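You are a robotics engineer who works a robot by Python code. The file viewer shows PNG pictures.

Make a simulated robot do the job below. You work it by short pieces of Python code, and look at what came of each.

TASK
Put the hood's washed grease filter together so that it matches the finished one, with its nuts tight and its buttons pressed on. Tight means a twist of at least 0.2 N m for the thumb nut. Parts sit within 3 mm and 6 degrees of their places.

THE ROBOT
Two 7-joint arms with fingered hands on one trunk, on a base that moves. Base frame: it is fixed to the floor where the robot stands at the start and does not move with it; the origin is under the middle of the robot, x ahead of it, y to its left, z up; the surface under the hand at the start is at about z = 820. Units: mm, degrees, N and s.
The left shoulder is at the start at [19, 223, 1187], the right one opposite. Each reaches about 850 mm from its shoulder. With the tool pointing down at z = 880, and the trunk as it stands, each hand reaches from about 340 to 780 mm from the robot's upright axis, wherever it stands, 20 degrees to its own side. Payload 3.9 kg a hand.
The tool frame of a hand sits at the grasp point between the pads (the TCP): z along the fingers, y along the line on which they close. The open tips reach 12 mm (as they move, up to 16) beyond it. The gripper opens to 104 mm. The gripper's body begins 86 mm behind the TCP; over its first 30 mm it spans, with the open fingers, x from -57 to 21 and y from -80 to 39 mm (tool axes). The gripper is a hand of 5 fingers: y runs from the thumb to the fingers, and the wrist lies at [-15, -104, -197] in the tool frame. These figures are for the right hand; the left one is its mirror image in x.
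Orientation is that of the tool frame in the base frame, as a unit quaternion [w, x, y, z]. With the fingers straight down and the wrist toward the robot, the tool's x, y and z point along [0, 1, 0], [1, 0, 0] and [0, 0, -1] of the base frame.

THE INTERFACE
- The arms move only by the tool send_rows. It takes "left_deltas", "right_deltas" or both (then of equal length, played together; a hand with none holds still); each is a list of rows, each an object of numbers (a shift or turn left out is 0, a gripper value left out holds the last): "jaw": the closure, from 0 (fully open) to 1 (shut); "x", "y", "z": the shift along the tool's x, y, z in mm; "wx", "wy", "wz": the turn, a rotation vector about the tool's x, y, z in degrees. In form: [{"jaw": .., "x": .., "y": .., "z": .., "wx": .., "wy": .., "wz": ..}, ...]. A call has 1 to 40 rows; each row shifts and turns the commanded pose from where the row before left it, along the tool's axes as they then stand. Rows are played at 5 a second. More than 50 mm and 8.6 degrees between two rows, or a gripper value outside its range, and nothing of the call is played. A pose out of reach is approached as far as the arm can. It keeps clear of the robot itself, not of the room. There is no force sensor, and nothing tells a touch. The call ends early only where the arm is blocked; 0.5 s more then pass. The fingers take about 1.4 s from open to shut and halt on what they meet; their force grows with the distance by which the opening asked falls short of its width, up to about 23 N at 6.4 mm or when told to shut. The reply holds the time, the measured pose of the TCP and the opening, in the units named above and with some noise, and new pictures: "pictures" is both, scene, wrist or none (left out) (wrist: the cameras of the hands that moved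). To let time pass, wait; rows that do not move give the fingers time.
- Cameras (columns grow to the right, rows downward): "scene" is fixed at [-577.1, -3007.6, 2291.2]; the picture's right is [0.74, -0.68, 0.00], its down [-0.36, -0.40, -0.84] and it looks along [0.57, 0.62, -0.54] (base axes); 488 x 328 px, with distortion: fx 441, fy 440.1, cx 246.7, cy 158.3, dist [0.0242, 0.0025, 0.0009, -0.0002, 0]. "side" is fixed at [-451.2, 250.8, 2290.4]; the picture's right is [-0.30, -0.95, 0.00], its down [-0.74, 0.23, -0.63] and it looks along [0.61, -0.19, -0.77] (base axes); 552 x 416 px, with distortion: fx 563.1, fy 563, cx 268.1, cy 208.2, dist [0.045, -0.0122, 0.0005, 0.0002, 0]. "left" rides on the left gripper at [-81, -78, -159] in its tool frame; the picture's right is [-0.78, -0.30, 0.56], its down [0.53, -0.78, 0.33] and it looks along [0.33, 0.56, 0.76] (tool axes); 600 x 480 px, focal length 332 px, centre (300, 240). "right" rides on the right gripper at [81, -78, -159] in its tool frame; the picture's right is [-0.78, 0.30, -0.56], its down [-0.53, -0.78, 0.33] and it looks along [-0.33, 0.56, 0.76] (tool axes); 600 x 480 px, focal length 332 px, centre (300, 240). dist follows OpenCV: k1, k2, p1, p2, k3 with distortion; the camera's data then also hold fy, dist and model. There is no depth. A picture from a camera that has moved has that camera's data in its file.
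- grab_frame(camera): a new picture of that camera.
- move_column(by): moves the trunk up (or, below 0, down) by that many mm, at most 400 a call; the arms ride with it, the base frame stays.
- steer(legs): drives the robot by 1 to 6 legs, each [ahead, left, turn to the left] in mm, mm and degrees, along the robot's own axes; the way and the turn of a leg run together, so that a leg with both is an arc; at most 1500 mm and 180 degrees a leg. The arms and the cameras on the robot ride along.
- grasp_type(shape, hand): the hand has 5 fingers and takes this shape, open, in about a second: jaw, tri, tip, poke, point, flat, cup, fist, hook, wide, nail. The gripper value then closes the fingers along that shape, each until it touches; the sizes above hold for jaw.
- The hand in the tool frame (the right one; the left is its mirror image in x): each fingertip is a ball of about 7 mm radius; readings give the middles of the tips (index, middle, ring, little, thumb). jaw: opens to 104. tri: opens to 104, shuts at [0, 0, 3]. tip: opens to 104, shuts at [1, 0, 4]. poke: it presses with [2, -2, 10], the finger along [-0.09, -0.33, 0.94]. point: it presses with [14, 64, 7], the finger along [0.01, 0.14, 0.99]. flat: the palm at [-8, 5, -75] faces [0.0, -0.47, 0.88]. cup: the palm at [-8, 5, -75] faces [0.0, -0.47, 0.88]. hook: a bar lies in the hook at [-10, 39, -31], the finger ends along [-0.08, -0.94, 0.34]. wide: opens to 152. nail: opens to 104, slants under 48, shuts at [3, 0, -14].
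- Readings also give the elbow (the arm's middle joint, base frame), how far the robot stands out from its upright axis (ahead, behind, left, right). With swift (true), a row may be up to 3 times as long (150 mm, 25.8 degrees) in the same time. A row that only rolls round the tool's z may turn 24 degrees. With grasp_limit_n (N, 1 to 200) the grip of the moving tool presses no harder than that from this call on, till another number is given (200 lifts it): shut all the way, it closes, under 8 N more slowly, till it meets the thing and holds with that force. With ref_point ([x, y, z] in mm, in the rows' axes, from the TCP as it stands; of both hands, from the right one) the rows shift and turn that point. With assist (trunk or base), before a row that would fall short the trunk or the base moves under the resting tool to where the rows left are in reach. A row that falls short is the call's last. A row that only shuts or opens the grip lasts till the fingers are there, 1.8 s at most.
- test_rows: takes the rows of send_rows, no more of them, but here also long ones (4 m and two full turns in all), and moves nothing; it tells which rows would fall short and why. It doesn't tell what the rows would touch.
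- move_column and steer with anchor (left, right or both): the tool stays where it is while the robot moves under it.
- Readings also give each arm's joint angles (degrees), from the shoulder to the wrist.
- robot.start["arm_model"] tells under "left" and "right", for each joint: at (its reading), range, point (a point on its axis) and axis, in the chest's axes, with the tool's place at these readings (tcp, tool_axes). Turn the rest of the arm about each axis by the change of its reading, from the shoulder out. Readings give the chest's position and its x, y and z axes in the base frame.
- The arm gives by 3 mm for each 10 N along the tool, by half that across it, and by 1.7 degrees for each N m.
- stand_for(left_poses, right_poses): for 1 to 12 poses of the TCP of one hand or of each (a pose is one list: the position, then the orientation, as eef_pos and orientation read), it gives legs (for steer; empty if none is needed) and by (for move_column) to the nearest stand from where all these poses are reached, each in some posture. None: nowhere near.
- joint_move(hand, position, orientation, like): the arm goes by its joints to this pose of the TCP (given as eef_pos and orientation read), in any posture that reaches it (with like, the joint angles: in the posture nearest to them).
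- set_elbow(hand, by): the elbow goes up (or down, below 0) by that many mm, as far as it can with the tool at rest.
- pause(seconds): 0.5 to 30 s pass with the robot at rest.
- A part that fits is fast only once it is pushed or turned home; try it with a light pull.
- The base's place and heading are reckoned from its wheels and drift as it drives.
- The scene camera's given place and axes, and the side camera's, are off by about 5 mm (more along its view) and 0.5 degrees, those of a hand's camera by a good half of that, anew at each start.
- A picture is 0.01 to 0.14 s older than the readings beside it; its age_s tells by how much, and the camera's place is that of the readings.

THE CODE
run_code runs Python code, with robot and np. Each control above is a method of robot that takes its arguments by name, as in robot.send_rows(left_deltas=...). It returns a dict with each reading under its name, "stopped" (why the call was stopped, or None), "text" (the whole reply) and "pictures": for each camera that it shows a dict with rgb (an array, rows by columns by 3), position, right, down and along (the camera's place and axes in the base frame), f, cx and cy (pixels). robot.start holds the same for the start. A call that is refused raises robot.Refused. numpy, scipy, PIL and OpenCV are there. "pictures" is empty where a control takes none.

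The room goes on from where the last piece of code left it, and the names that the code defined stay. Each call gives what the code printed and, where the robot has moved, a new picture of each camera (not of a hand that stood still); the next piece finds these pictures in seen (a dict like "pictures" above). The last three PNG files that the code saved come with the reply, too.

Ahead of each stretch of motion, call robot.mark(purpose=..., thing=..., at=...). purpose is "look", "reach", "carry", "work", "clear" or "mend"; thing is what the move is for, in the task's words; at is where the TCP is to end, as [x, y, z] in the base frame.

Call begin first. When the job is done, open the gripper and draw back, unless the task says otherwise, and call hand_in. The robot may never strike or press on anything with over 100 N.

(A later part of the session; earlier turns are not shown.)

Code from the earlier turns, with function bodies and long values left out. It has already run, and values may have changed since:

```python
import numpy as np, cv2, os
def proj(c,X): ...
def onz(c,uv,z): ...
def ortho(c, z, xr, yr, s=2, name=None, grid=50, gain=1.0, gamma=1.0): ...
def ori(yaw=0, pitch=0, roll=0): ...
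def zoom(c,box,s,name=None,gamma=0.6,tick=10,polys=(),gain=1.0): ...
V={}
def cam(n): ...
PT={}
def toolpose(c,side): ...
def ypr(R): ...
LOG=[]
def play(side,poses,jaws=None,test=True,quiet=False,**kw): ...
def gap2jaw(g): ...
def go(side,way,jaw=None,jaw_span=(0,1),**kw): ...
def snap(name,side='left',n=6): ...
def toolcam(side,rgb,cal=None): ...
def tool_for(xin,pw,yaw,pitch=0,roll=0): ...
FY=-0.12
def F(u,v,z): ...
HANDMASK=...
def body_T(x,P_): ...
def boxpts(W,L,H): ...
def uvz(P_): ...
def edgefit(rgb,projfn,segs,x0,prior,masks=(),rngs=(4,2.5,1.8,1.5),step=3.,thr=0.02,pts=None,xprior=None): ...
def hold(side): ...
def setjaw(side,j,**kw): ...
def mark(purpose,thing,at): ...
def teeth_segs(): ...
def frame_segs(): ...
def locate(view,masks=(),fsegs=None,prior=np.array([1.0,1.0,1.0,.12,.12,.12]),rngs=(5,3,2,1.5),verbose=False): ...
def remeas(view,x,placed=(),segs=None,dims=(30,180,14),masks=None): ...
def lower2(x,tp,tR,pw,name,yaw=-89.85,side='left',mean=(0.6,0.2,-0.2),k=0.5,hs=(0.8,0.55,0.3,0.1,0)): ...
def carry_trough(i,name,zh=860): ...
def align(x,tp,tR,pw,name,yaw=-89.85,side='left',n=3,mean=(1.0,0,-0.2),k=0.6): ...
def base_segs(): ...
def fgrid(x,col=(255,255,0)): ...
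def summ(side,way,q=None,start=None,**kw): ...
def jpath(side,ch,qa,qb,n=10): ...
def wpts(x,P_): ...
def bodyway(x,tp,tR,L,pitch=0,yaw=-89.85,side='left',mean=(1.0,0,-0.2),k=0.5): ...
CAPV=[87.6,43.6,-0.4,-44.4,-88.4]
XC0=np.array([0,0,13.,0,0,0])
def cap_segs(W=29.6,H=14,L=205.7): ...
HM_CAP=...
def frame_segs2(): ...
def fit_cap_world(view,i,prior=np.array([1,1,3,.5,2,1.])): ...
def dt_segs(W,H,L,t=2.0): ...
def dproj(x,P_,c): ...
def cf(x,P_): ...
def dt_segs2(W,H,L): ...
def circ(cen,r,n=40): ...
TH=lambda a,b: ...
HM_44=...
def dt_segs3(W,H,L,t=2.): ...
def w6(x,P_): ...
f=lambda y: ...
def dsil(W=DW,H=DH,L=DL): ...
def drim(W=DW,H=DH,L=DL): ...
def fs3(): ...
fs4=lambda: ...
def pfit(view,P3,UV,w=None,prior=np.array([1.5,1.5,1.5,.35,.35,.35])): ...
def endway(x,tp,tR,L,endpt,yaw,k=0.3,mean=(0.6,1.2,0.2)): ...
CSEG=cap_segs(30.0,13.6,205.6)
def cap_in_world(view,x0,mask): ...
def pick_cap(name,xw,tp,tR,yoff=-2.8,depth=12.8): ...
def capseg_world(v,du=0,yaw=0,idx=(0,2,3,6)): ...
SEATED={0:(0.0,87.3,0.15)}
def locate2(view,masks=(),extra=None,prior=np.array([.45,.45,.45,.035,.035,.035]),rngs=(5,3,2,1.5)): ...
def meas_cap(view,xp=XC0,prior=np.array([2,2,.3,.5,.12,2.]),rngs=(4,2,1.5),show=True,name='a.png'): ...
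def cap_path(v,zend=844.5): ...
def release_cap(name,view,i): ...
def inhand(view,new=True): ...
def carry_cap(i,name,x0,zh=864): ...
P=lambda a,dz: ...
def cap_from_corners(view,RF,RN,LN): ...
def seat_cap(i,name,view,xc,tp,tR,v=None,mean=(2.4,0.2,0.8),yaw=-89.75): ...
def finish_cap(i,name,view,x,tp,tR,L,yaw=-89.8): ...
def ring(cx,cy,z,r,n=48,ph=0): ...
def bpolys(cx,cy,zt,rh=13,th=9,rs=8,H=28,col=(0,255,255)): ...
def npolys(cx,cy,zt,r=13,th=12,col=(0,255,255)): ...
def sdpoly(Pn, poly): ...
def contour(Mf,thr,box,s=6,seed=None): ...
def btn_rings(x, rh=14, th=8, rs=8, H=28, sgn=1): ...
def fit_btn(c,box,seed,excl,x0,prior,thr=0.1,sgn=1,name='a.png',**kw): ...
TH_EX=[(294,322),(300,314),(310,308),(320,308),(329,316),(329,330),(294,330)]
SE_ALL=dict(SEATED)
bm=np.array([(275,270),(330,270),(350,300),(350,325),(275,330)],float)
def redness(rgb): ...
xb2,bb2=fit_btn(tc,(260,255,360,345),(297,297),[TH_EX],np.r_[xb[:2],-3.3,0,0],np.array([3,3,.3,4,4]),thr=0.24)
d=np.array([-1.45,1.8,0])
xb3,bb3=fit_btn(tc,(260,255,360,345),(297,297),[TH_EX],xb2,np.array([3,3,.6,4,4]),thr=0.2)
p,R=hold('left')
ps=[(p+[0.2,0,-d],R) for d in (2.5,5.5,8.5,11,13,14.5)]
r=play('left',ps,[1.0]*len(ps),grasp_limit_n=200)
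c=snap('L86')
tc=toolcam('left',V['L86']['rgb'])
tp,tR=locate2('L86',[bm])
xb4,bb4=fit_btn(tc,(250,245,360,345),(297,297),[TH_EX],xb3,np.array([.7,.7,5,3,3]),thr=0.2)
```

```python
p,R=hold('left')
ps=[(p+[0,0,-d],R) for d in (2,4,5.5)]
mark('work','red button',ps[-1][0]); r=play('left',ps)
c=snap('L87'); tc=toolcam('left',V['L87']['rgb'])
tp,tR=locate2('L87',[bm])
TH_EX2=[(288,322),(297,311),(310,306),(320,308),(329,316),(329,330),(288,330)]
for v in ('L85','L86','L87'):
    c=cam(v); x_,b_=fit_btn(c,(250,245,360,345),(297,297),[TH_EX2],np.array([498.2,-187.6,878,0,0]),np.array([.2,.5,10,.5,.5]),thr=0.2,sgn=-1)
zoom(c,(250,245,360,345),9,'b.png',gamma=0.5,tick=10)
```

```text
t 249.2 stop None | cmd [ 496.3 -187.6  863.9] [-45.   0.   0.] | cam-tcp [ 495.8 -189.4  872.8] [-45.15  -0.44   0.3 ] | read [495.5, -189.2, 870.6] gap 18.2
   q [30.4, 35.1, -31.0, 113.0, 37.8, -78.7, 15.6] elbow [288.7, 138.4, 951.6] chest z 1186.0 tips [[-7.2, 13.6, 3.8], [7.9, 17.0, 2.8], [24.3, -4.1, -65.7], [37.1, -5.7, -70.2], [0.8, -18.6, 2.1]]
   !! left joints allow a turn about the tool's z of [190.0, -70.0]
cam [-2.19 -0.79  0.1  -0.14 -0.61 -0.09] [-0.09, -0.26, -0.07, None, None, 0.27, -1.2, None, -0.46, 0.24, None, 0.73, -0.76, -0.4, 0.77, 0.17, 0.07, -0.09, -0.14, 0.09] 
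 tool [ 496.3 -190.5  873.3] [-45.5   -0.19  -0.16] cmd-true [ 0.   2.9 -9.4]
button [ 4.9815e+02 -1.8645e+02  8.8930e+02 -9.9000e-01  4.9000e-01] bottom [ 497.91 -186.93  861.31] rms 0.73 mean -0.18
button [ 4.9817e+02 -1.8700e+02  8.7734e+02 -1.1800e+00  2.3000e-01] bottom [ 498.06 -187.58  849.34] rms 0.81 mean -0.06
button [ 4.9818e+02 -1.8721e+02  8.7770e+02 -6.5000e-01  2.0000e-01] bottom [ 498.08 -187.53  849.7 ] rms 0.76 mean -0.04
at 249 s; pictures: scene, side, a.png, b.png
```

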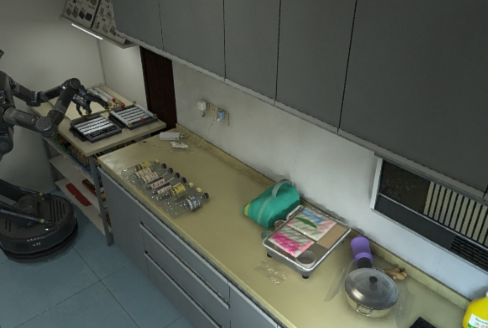

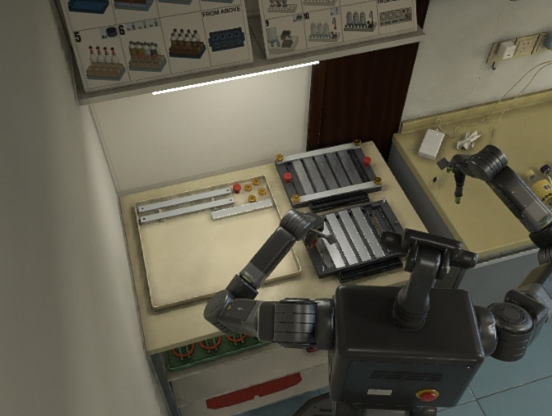

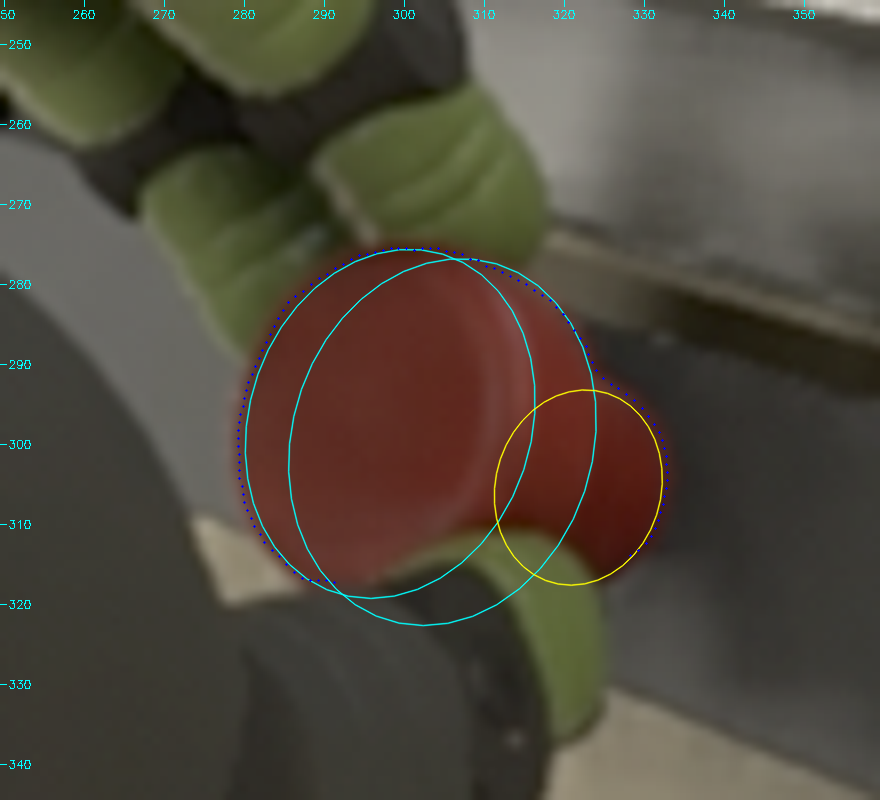

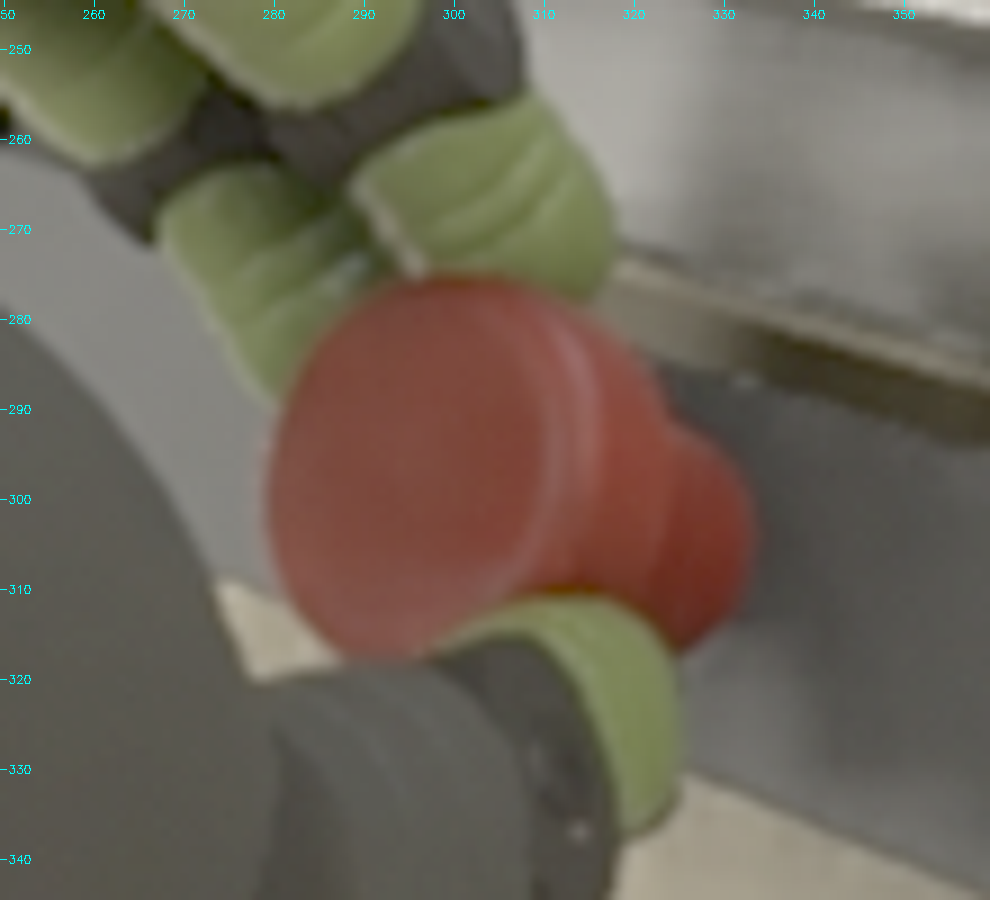

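```python
p,R=hold('left')
ps=[(np.r_[p[:2],z],R) for z in (868,872,875,877)]
mark('work','red button',ps[-1][0]); r=play('left',ps)
c=snap('L88')
tp,tR=locate2('L88',[bm]); c=cam('L88')
x_,b_=fit_btn(c,(250,245,360,345),(297,297),[TH_EX2],np.array([498.2,-187.6,878,0,0]),np.array([.2,.5,10,.5,.5]),thr=0.2,sgn=-1)
zoom(c,(250,245,360,345),9,'b.png',gamma=0.5,tick=10)
```

```text
t 250.1 stop None | cmd [ 496.3 -187.6  877. ] [-45.   0.   0.] | cam-tcp [ 494.9 -188.8  872.8] [-45.28   0.27   0.17] | read [496.7, -189.2, 872.7] gap 17.6
   q [30.8, 35.2, -31.0, 113.4, 38.3, -79.8, 15.8] elbow [290.5, 136.2, 953.6] chest z 1187.9 tips [[-8.0, 15.3, 4.0], [8.6, 16.0, 3.8], [24.3, -4.1, -65.7], [37.1, -5.7, -70.2], [-0.1, -17.8, 1.6]]
   !! left joints allow a turn about the tool's z of [190.0, -90.0]
cam [-3.39 -1.53 -0.45 -0.13 -0.54 -0.06] [-0.13, -0.52, -0.11, None, None, 0.39, -1.18, None, -0.49, 0.32, None, 0.76, -0.72, -0.28, 0.79, 0.22, 0.09, -0.07, -0.13, 0.11] 
 tool [ 496.2 -190.   874.6] [-45.58   0.48  -0.26] cmd-true [0.1 2.4 2.4]
button [ 4.9819e+02 -1.8719e+02  8.7776e+02 -7.8000e-01  9.0000e-02] bottom [ 498.15 -187.57  849.76] rms 0.82 mean 0.01
at 250 s; pictures: scene, side, a.png, b.png
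```

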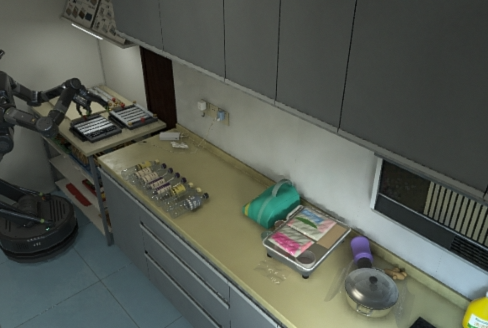

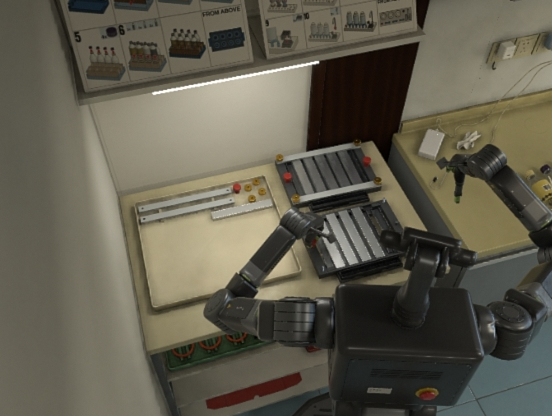

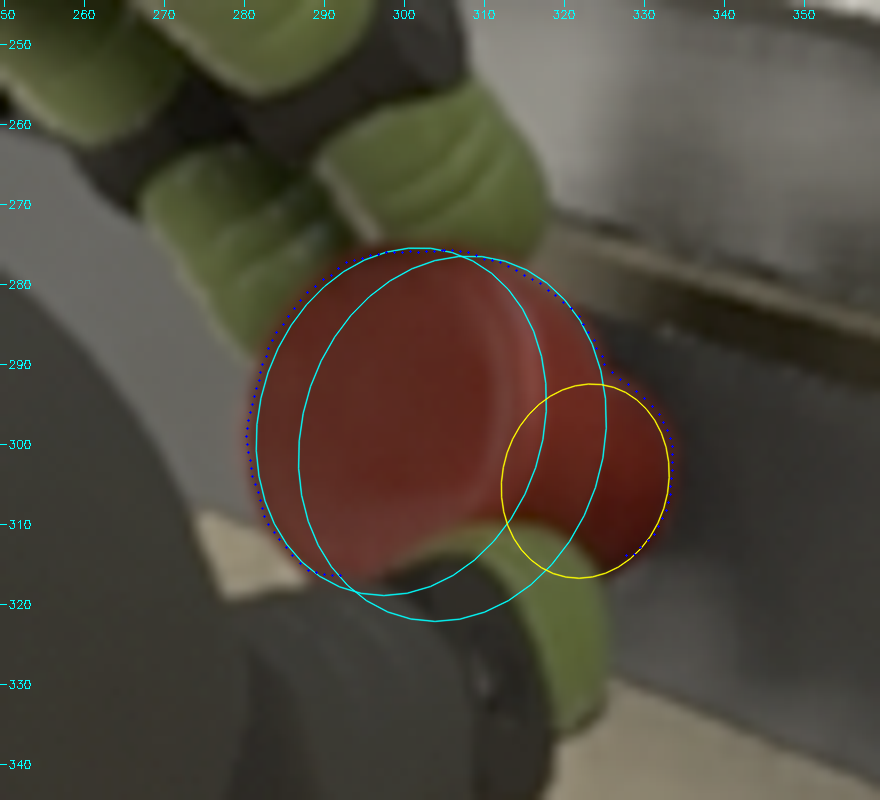

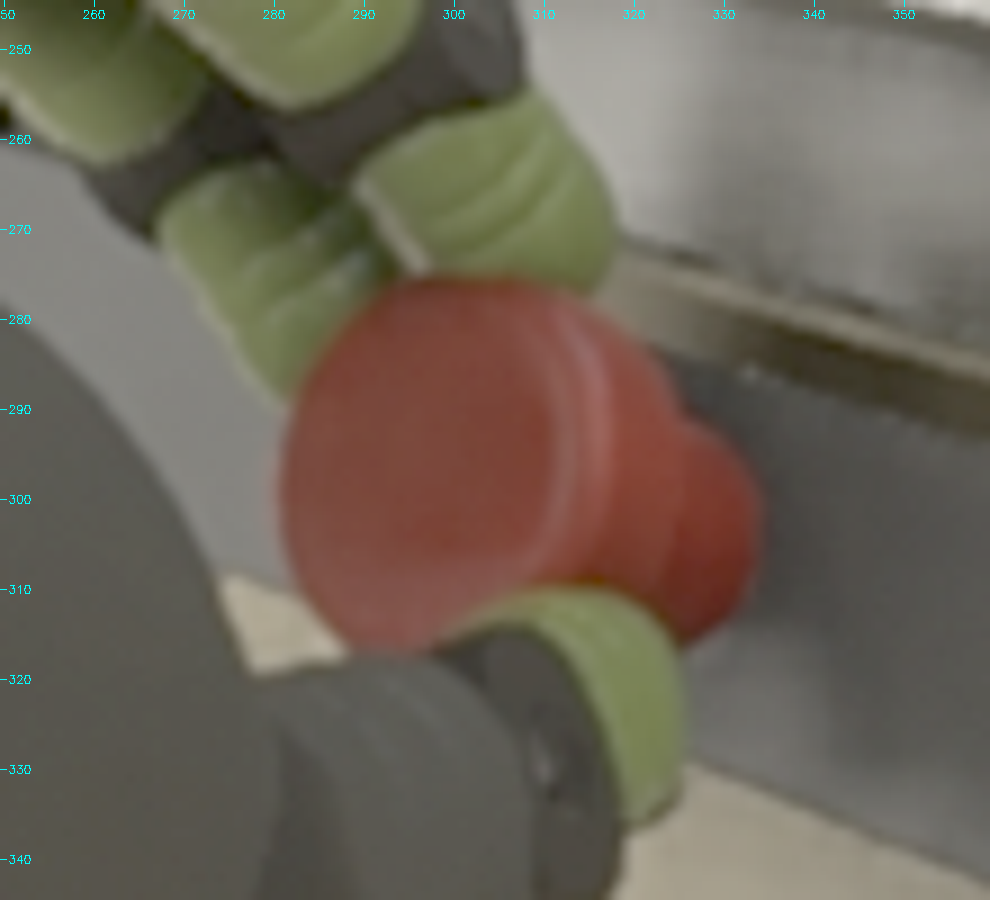

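```python
for s_,r_,p_,R_,c_ in LOG[-34:-6]:
    print(r_['t'],c_[0].round(1),ypr(c_[1]).round(1),'cam',p_.round(1),'gap',r_['left_finger_gap'],'elbow',np.round(r_['left_elbow']))
print(PT); print(XC0)
c=cam('L81'); 
ortho(c,843,(680,850),(-140,60),s=5,name='a.png',grid=20,gamma=0.8)
```

```text
157.8 [ 367.9 -327.5  863.4] [  0.7  -0.1 -10.5] cam [ 366.4 -329.7  862. ] gap 19.2 elbow [ 405.  -15. 1099.]
159.4 [ 369.1 -325.1  862.8] [  0.7  -0.3 -14.3] cam [ 368.9 -326.3  863.1] gap 19.3 elbow [ 4.050e+02 -1.000e+00  1.094e+03]
161.7 [ 369.1 -322.1  892.8] [  0.7   0.  -10. ] cam [ 367.5 -324.1  892.1] gap 30.4 elbow [ 409.  -12. 1115.]
167.1 [560. -90. 905.] [0. 0. 0.] cam [559.2 -90.8 906. ] gap 36.0 elbow [289. 128. 946.]
169.7 [654.8 199.3 860.6] [-1.  0.  0.] cam [653.4 197.2 861. ] gap 36.0 elbow [ 251.  236. 1004.]
172.7 [655.1 198.2 842.3] [-1.2  0.   0. ] cam [655.6 196.1 844.1] gap 25.1 elbow [253. 231. 999.]
177.5 [ 498.1 -291.7  876.6] [-89.4   0.    0. ] cam [ 498.5 -293.   878. ] gap 24.1 elbow [339.  39. 971.]
179.4 [ 497.8 -289.8  853.5] [-88.7  -2.2  -0.3] cam [ 497.2 -289.8  852.3] gap 23.5 elbow [326.  53. 961.]
181.9 [ 498.1 -291.8  881.5] [-88.7  -2.2  -0.3] cam [ 498.5 -293.6  880.8] gap 36.6 elbow [331.  46. 968.]
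188.0 [604.2 198.9 842.6] [-1.2  0.   0. ] cam [602.9 197.9 841.3] gap 24.1 elbow [206. 256. 991.]
193.0 [ 498.4 -334.1  875.8] [-88.6   0.    0. ] cam [ 496.9 -333.8  875.7] gap 0.2 elbow [344.   9. 980.]
197.4 [604.2 198.9 861.3] [-1.2 -1.5 -0. ] cam [606.  197.1 860.6] gap 39.6 elbow [ 199.  263. 1004.]
198.7 [606.9 197.2 840.2] [-4.5 -1.5 -0. ] cam [607.5 195.  841.2] gap 39.6 elbow [203. 259. 995.]
199.9 [606.9 197.2 840.2] [-4.5 -1.5 -0. ] cam [607.7 195.2 841.2] gap 27.2 elbow [199. 263. 995.]
201.3 [606.9 197.2 856.2] [-4.5 -1.5 -0. ] cam [605.3 194.9 856.2] gap 23.9 elbow [ 200.  263. 1002.]
203.3 [606.9 197.2 856.2] [-4.5 -1.5 -0. ] cam [605.4 195.1 856.1] gap 23.8 elbow [ 200.  263. 1002.]
209.0 [ 499.2 -333.3  875.4] [-89.7   0.    0. ] cam [ 497.5 -333.9  873.6] gap 23.7 elbow [345.   8. 982.]
211.0 [ 499.4 -334.   855.9] [-90.3  -1.   -0.1] cam [ 498.8 -333.7  854.1] gap 23.6 elbow [342.  13. 975.]
212.3 [ 499.5 -334.   854.8] [-89.5  -0.9  -2.3] cam [ 498.7 -334.2  853.1] gap 23.2 elbow [340.   8. 976.]
214.7 [ 499.8 -336.   882.8] [-89.5  -0.9  -2.3] cam [ 496.8 -335.2  882.4] gap 39.5 elbow [345.   5. 985.]
219.4 [714.5 216.8 859.2] [-4.7 -0.5  0. ] cam [714.7 214.4 860. ] gap 42.7 elbow [ 307.  205. 1031.]
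221.1 [705.4 216.  840.6] [-4.7 -0.5  0. ] cam [705.7 213.4 840.1] gap 42.9 elbow [ 300.  208. 1025.]
222.4 [705.4 216.  840.6] [-4.7 -0.5  0. ] cam [705.7 213.2 840.1] gap 26.4 elbow [ 303.  211. 1025.]
228.7 [ 499.4 -379.   875.4] [-91.9   0.    0. ] cam [ 498.2 -377.3  874. ] gap 23.3 elbow [347. -30. 992.]
230.6 [ 499.3 -379.6  855. ] [-92.3   0.7   0.1] cam [ 498.1 -380.7  854. ] gap 23.3 elbow [343. -35. 990.]
231.7 [ 497.7 -379.3  853.7] [-92.    0.3  -2.3] cam [ 496.5 -380.1  851.9] gap 23.2 elbow [346. -37. 990.]
234.0 [ 498.  -381.3  881.7] [-92.    0.3  -2.3] cam [ 496.8 -381.7  880.3] gap 39.0 elbow [352. -36. 999.]
238.1 [751.3 -23.3 873.2] [-45.   0.   0.] cam [751.2 -25.4 872.3] gap 39.0 elbow [ 384.   88. 1060.]
{'b1': array([750.04268491, -24.63103844, 855.75411845]), 'b2': array([802.15836974, -25.70701475, 855.81879478]), 'c1LF': array([725.53134855,  84.96459353, 841.44506372]), 'c1RF': array([ 721.9664549 , -120.77345406,  842.57101653]), 'c1RN': array([ 692.98700378, -120.44468425,  841.7292064 ]), 'cFL': array([ 606.08228015, -174.0738113 ,  849.35587477]), 'fFL': array([ 878.29002383, -204.21235515,  875.00318023]), 'fNL': array([ 682.75894366, -198.06708204,  875.0008818 ]), 'fbL': array([ 779.39089793, -201.09307911,  879.35204683]), 'fcNL': array([ 673.01124234, -185.43516006,  824.61598116]), 'hF': array([806.76716204,   7.54393488, 843.41613456]), 'hN': array([760.9966228 ,   8.45349633, 843.36297794]), 'jL': array([ 605.36092887, -201.25915655,  849.46437952]), 'jR': array([ 605.21040143, -464.89764642,  849.5637018 ]), 'lt1': array([ 577.60095112, -244.450563  ,  839.42558711]), 'lt2': array([ 577.9648148 , -288.17053991,  839.42140375]), 'lt3': array([ 577.68966024, -332.31303032,  839.44780019]), 'lt5': array([ 578.01388583, -419.76963614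,  839.33522722]), 'n1': array([749.23247898, -63.48981172, 843.47399513]), 'n2': array([801.49571382, -64.42985337, 843.44392972]), 'n3': array([ 770.04007855, -105.46385674,  843.47756855]), 'n4': array([819.41837882, -98.78463033, 843.62686608]), 'pegL': array([ 497.12625925, -186.98881865,  863.45151892]), 'sFL': array([ 594.86482181, -187.120356  ,  870.84727799]), 't2RF': array([ 514.96901155, -111.04401556,  842.        ]), 't2RN': array([ 485.9683479 , -110.71742556,  841.07374844]), 't3RF': array([ 562.67227655, -112.12150237,  842.14400032]), 't3RN': array([ 533.93400155, -112.4913209 ,  840.9925897 ]), 't4LF': array([614.31700006,  67.42112211, 841.88563276]), 't4RF': array([ 611.0729639 , -112.60066827,  841.78740094]), 't4RN': array([ 582.27030625, -112.26828842,  840.13590368]), 't5LF': array([662.65535176,  66.21570241, 842.09820204]), 't5LN': array([633.68167342,  67.18050029, 841.29816455]), 't5RF': array([ 658.93228665, -113.43257323,  842.26851937]), 't5RN': array([ 630.28453132, -113.0344586 ,  840.40332034]), 'ut1': array([ 594.71976083, -266.47690328,  848.44914644]), 'ut2': array([ 594.76342829, -310.81478481,  848.48865331]), 'ut3': array([ 594.83563887, -354.79813284,  848.45703221]), 'ut4': array([ 594.80640057, -398.42624963,  848.2416397 ]), 't3LF': array([566.51693984,  68.37897721, 842.03403895]), 't4LN': array([585.49472091,  68.63746367, 840.91428476]), 'cNR': array([ 388.17402417, -492.02179591,  849.24253931]), 'fNR': array([ 673.53486876, -488.97253261,  875.2818152 ]), 'pegR': array([ 496.63730844, -477.88489642,  863.23301684]), 'sFR': array([ 593.76012053, -478.07745324,  870.82825296]), 'sNL': array([ 400.4526066 , -187.29506083,  870.64276453]), 'sNR': array([ 399.36338519, -478.27678467,  870.81680282]), 't2LF': array([518.33332984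,  69.08373414, 842.        ])}
[ 0.  0. 13.  0.  0.  0.]
at 250 s; pictures: a.png
```

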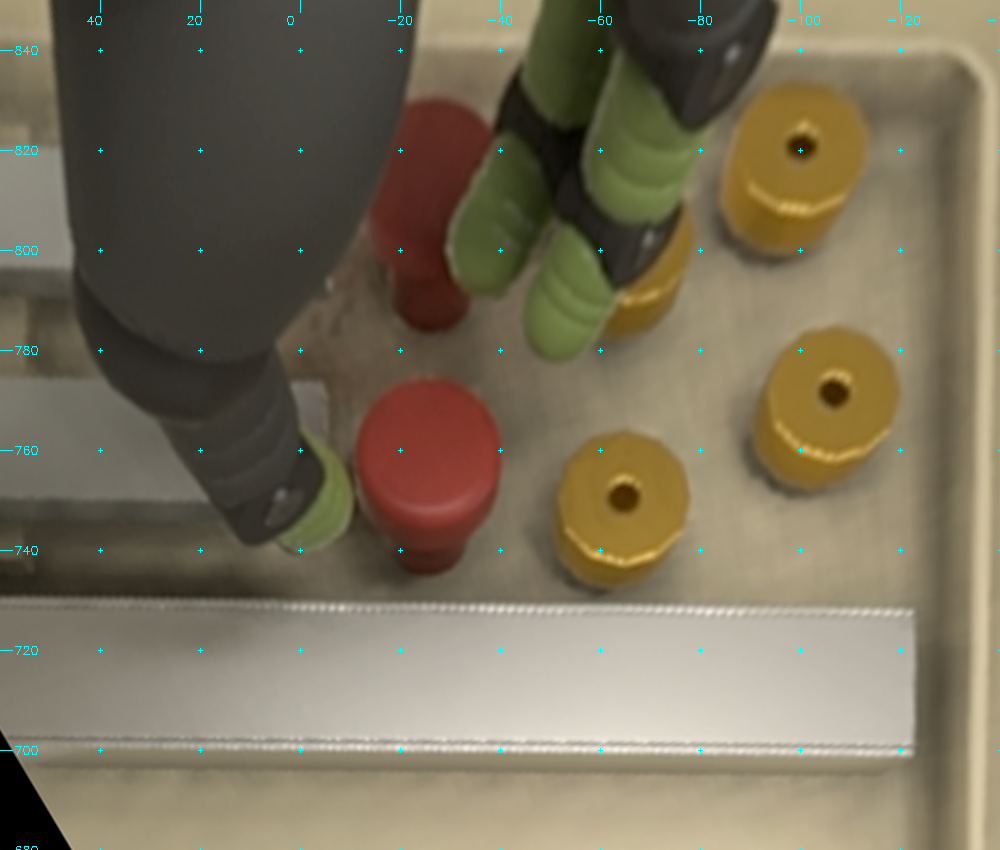

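```python
p,R=hold('left'); g=gap2jaw(41)
mark('clear','red button',[p[0],p[1],897])
ps=[(p+[0,-1,-2],R),(p+[0,-1,-2],R),(p+[0,-1,-2],R),(p+[0,-1,2],R),(p+[0,-1,10],R),(p+[0,-1,21],R)]
r=play('left',ps,[g]*6,quiet=True)
c=snap('L89',n=3)
Rt=ori(-0.7,-0.5); pt=np.array([715.3,-24,862.])
way=[(np.r_[p[:2]+[8,6],906],R),(np.r_[pt[:2],895],Rt),(pt,Rt)]
summ('left',way)
mark('reach','upper baffle',pt); r=go('left',way,v0=12,acc=10,v1=7,vmax=40,blend=[5,18])
c=snap('L90'); x,tp,tR=cap_in_world('L90',[714.8,-19,829.5,-0.7],HM_44)
zoom(cam('L89'),(200,150,560,420),3,'b.png',gamma=0.6,tick=20,polys=bpolys(497.6,-187.3,877.4,14,8))
```

```text
rows 10 max y 144.0 end [339. 115. 997.] clear wall,table,chest [166.  51. 127.] jm 31.0 err 0.0 [ 45.  34. -23.  71.  25. -71.  27.]
t 254.6 stop None | cmd [715.3 -24.  862. ] [-0.7 -0.5 -0. ] | cam-tcp [714.8 -25.9 862.7] [-0.98 -0.54 -0.04] | read [716.8, -25.0, 861.5] gap 41.0
   q [44.6, 33.8, -22.2, 71.6, 24.6, -70.8, 26.7] elbow [339.0, 119.0, 994.8] chest z 1186.7 tips [[-9.8, 27.5, 4.1], [7.7, 27.3, 4.3], [24.9, -6.9, -55.1], [37.2, -8.2, -61.9], [-0.7, -28.8, 3.8]]
   !! left joints allow a turn about the tool's z of [70.0, -80.0]
cap [ 7.1219e+02 -1.9120e+01  8.3059e+02 -6.7000e-01] [(64, 0.25), (13, -0.07), (12, 0.14), (56, -0.23)] in tool [ 6.7 -3.1 32. ] yaw diff 0.31
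at 255 s; pictures: scene, left, side, a.png, b.png
```

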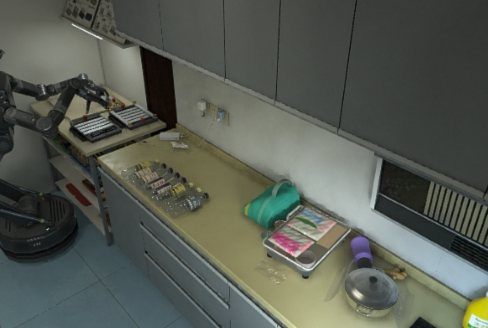

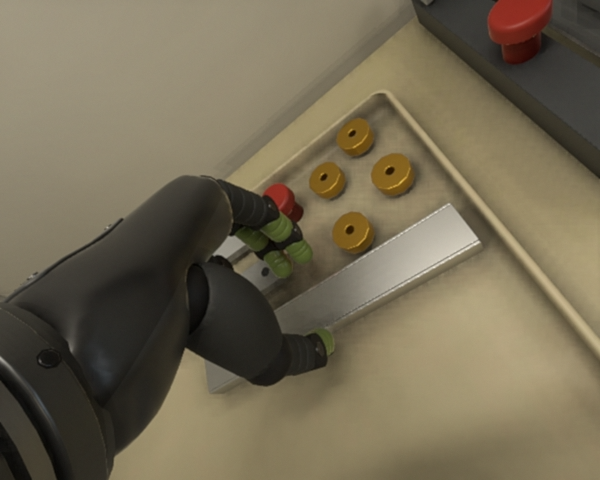

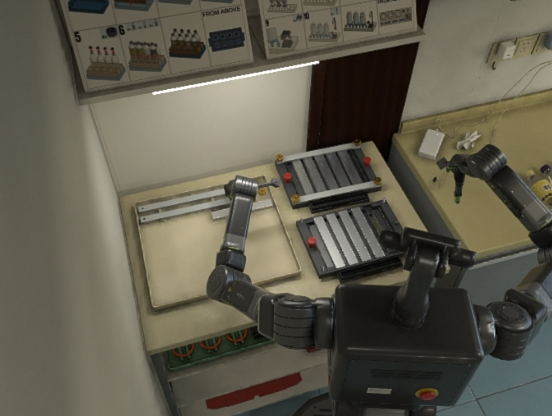

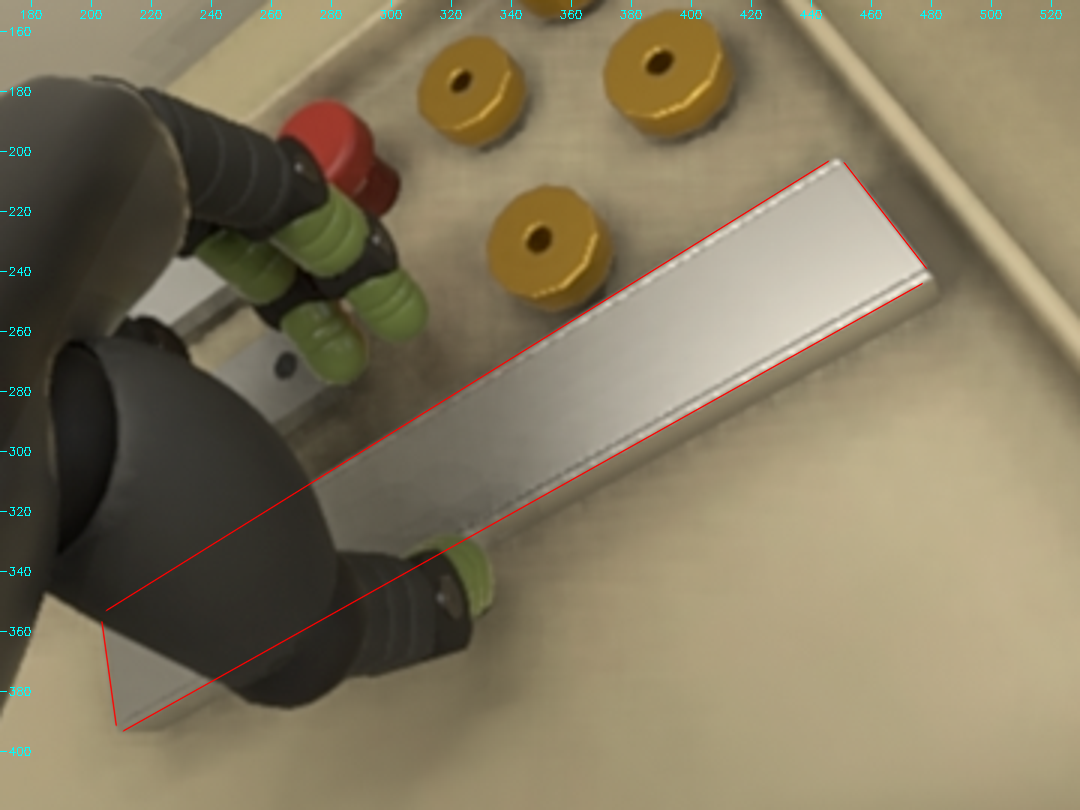

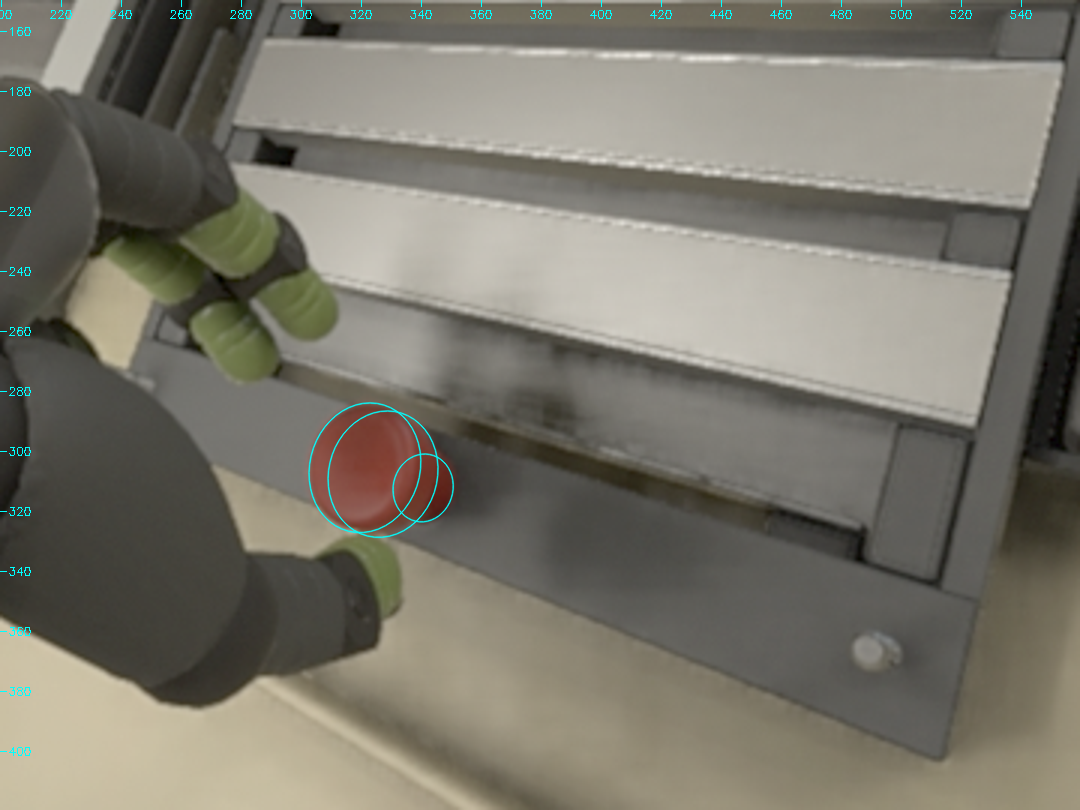

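```python
c=cam('L90'); print('bar hole',onz(c,(265,271.7),843.4).round(1),'tool',tp.round(1))
p,R=hold('left'); pt=np.array([713.5,-24.2,840.2]); Rt=ori(-0.5,-0.7)
mark('reach','upper baffle',pt); r=go('left',[(np.r_[pt[:2],852],Rt),(pt,Rt)],v0=6,acc=3,v1=3,vmax=9,blend=4,quiet=True)
setjaw('left',1.0,grasp_limit_n=20)
x0=None
c=snap('L91'); tc=toolcam('left',V['L91']['rgb']); HANDMASK['left']=HM_CAP
x0,info=edgefit(tc['rgb'],lambda x,P_:proj(tc,body_T(x,P_)),[CSEG[0],CSEG[2],CSEG[3],CSEG[6]],np.array([6.7,-1.5,10.5,0.5,0,0]),np.array([3,3,1,.1,.05,3.]),[HM_CAP],step=2,rngs=(4,2,1.5)); print(x0.round(2),info)
zoom(c,(170,150,530,420),3,'b.png',gamma=0.9,tick=20)
```

```text
bar hole [759.6   9.1 843.4] tool [714.8 -25.9 862.7]
t 257.3 stop None | cmd [713.5 -24.2 840.2] [-0.5 -0.7  0. ] | cam-tcp [714.  -27.6 839.6] [-0.97 -0.66 -0.09] | read [714.7, -26.0, 839.7] gap 22.9
   q [42.9, 33.1, -22.4, 70.2, 23.8, -68.1, 27.0] elbow [327.9, 113.8, 990.7] chest z 1186.7 tips [[-9.3, 17.0, 4.0], [8.6, 18.8, 3.6], [24.4, -6.8, -60.5], [36.1, -7.8, -66.2], [-0.1, -21.7, 3.2]]
   !! left joints allow a turn about the tool's z of [70.0, -80.0]
[ 7.53 -2.72 10.57  0.6   0.05  0.45] [(38, 0.4), (13, -0.07), (8, 0.09), (62, -0.35)]
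at 257 s; pictures: scene, left, side, b.png
```

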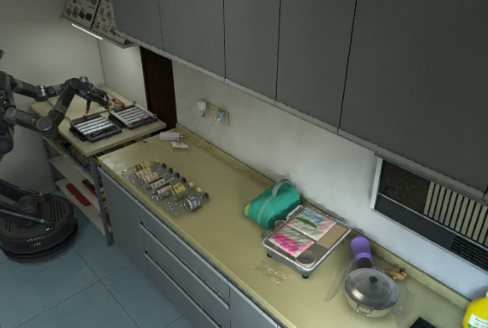

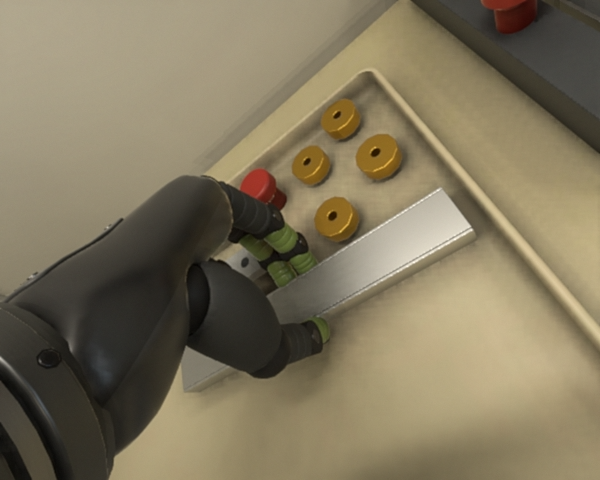

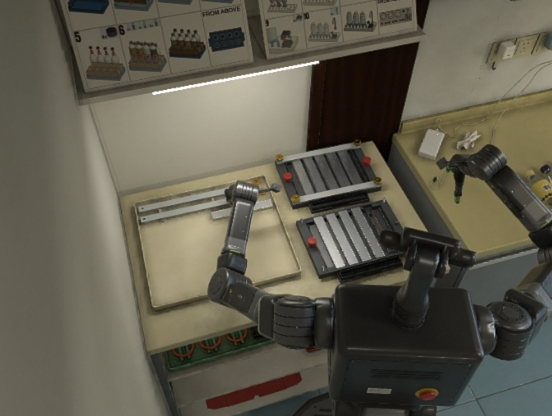

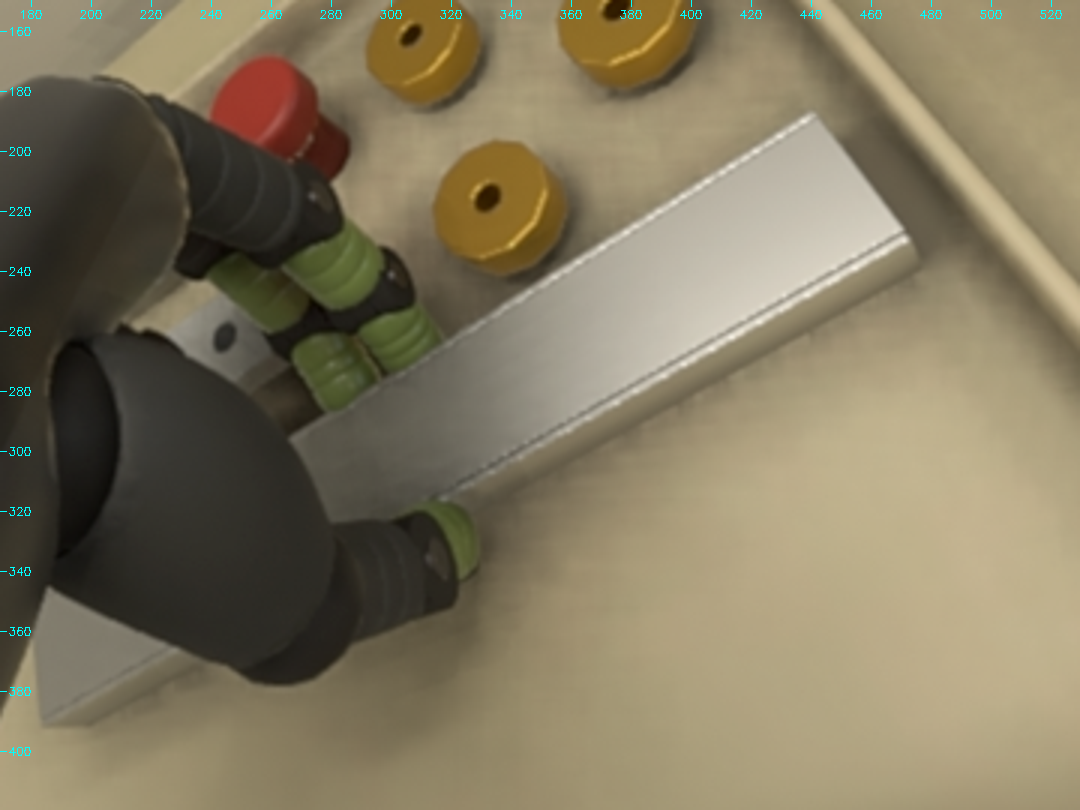

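```python
p,R=hold('left'); pt,Rt=tool_for(x0*np.array([1,1,1,0,0,1]),F(1.0,CAPV[4],864),-89.85+FY); pt=pt+[1.4,0.5,-0.2]
way=[(np.r_[p[:2],902],R),(np.r_[pt[:2],902],Rt),(pt,Rt)]
summ('left',way)
mark('carry','upper baffle',pt); r=go('left',way,v0=5,acc=6,v1=5,vmax=36,blend=18)
c=snap('L92')
SEATED.clear(); SEATED[3]=SE_ALL[3]
xc,tp,tR=meas_cap('L92',xp=x0,rngs=(7,4,2,1.5))
```

```text
rows 16 max y 117.0 end [ 349.  -69. 1004.] clear wall,table,chest [193.  71.  52.] jm 26.0 err 0.0 [ 56.   3. -45.  67.  56. -73. -29.]
t 261.9 stop None | cmd [ 491.8 -423.4  874.4] [-89.5   0.    0. ] | cam-tcp [ 489.7 -424.2  872.4] [-89.47   0.26   0.32] | read [489.8, -425.6, 871.0] gap 21.8
   q [54.8, 3.3, -44.2, 68.1, 54.8, -73.9, -29.3] elbow [345.7, -69.3, 999.6] chest z 1186.6 tips [[-9.3, 17.0, 4.0], [8.6, 18.8, 3.6], [25.5, -4.7, -65.3], [36.4, -5.7, -70.1], [0.2, -21.4, 3.3]]
   !! left joints allow a turn about the tool's z of [40.0, -110.0]
in hand [ 7.29 -2.22 10.49 -0.13 -0.15  0.2 ] [(38, -0.18), (56, 0.05), (13, 0.02), (8, 0.0), (61, 0.05)]
cam [ 0.26 -0.12  0.23 -0.31 -0.11 -0.21] [None, None, None, -0.01, -0.01, 0.25, -0.53, None, None, None, None, -1.08, -0.54, 0.3, 0.25, -1.25] 
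 tool [ 488.8 -425.2  872.2] [-89.84   0.15   0.25] cmd-true [3.  1.8 2.2]
body [-7.4000e-01 -9.0240e+01  8.6172e+02] [-9.004e+01  2.000e-02  1.000e-01]
at 262 s; pictures: scene, left, side, a.png
```

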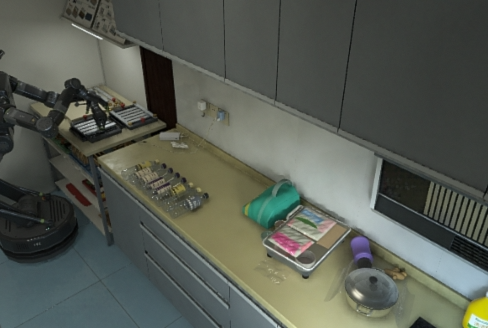

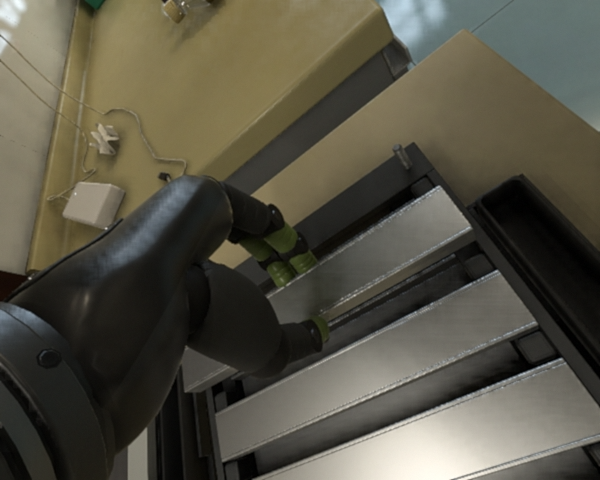

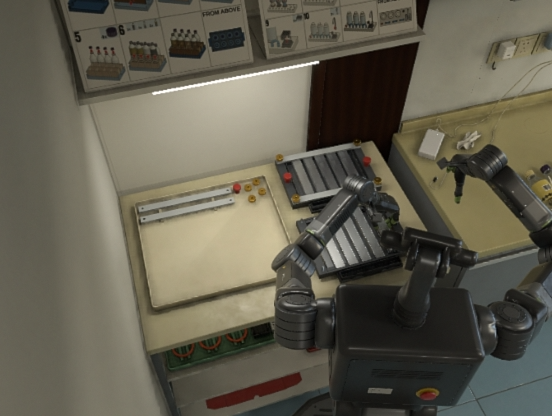

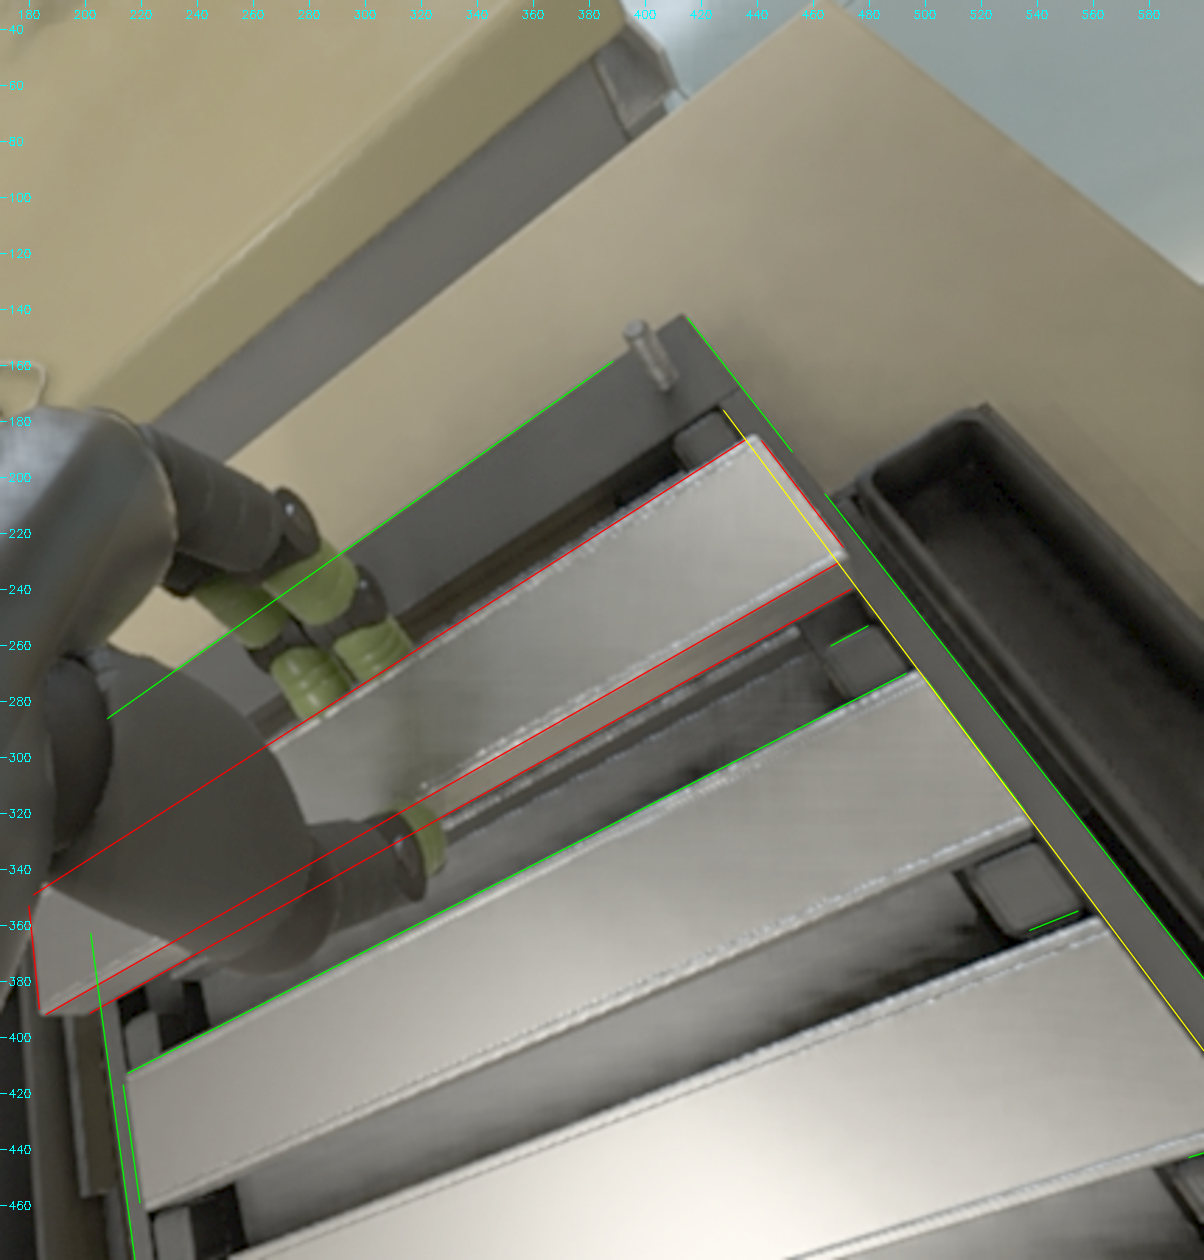

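```python
v=CAPV[4]-0.2
L=[(u-0.4,v_,z,ro) for u,v_,z,ro in cap_path(v,844)]
ps=bodyway(xc,tp,tR,L[1:],mean=(2.8,1.0,1.2),k=0.4,yaw=-89.75,pitch=0.5)
print([p_.round(1).tolist() for p_,_ in ps])
mark('carry','upper baffle',ps[-1][0]); r=play('left',ps); c=snap('L93')
x,tp,tR=meas_cap('L93',xp=xc,prior=np.array([2,2,.3,.5,1.5,2.]),show=False,rngs=(6,3,2,1.5))
print('near end',uvz(body_T(x,[[0,-102.8,0]])[0]@tR.T+tp),'far end',uvz(body_T(x,[[0,102.8,0]])[0]@tR.T+tp))
zoom(cam('L93'),(170,130,560,440),3,'a.png',gamma=0.55,tick=20,polys=[(np.array(s_),(0,160,255)) for s_ in capseg_world(v)])
```

```text
[[494.0, -422.2, 868.3], [494.0, -422.2, 864.3], [493.7, -422.2, 861.8], [491.9, -422.2, 861.5], [490.4, -422.2, 861.2], [490.7, -422.2, 859.0], [491.1, -422.2, 856.9], [491.7, -422.2, 856.2]]
t 264.2 stop None | cmd [ 491.7 -422.2  856.2] [-89.4   0.5  -0.1] | cam-tcp [ 490.1 -421.9  854.8] [-89.43   0.69   0.25] | read [489.3, -423.2, 854.2] gap 21.8
   q [53.6, 3.3, -44.6, 66.8, 54.4, -72.4, -30.3] elbow [342.8, -67.8, 992.2] chest z 1186.5 tips [[-9.3, 17.0, 4.0], [8.6, 18.8, 3.6], [25.5, -4.7, -65.3], [36.4, -5.7, -70.1], [0.2, -21.4, 3.3]]
   !! left joints allow a turn about the tool's z of [40.0, -110.0]
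in hand [ 7.54 -2.33  9.82 -0.69  0.21  0.39] [(38, -0.14), (59, 0.12), (13, 0.0), (7, 0.0), (61, 0.07)]
cam [ 0.34 -0.99  0.12 -0.23 -0.1  -0.11] [None, None, None, 0.0, -0.03, 0.21, -0.78, None, None, None, None, -1.1, None, 0.28, 0.28, -1.05] 
 tool [ 488.8 -423.2  854.8] [-89.67   0.61   0.16] cmd-true [2.9 1.  1.4]
body [-5.4000e-01 -8.8010e+01  8.4507e+02] [-9.006e+01 -8.000e-02  3.600e-01]
near end [-103.34  -88.12  844.43] far end [102.26 -87.9  845.72]
at 264 s; pictures: scene, left, side, a.png
```

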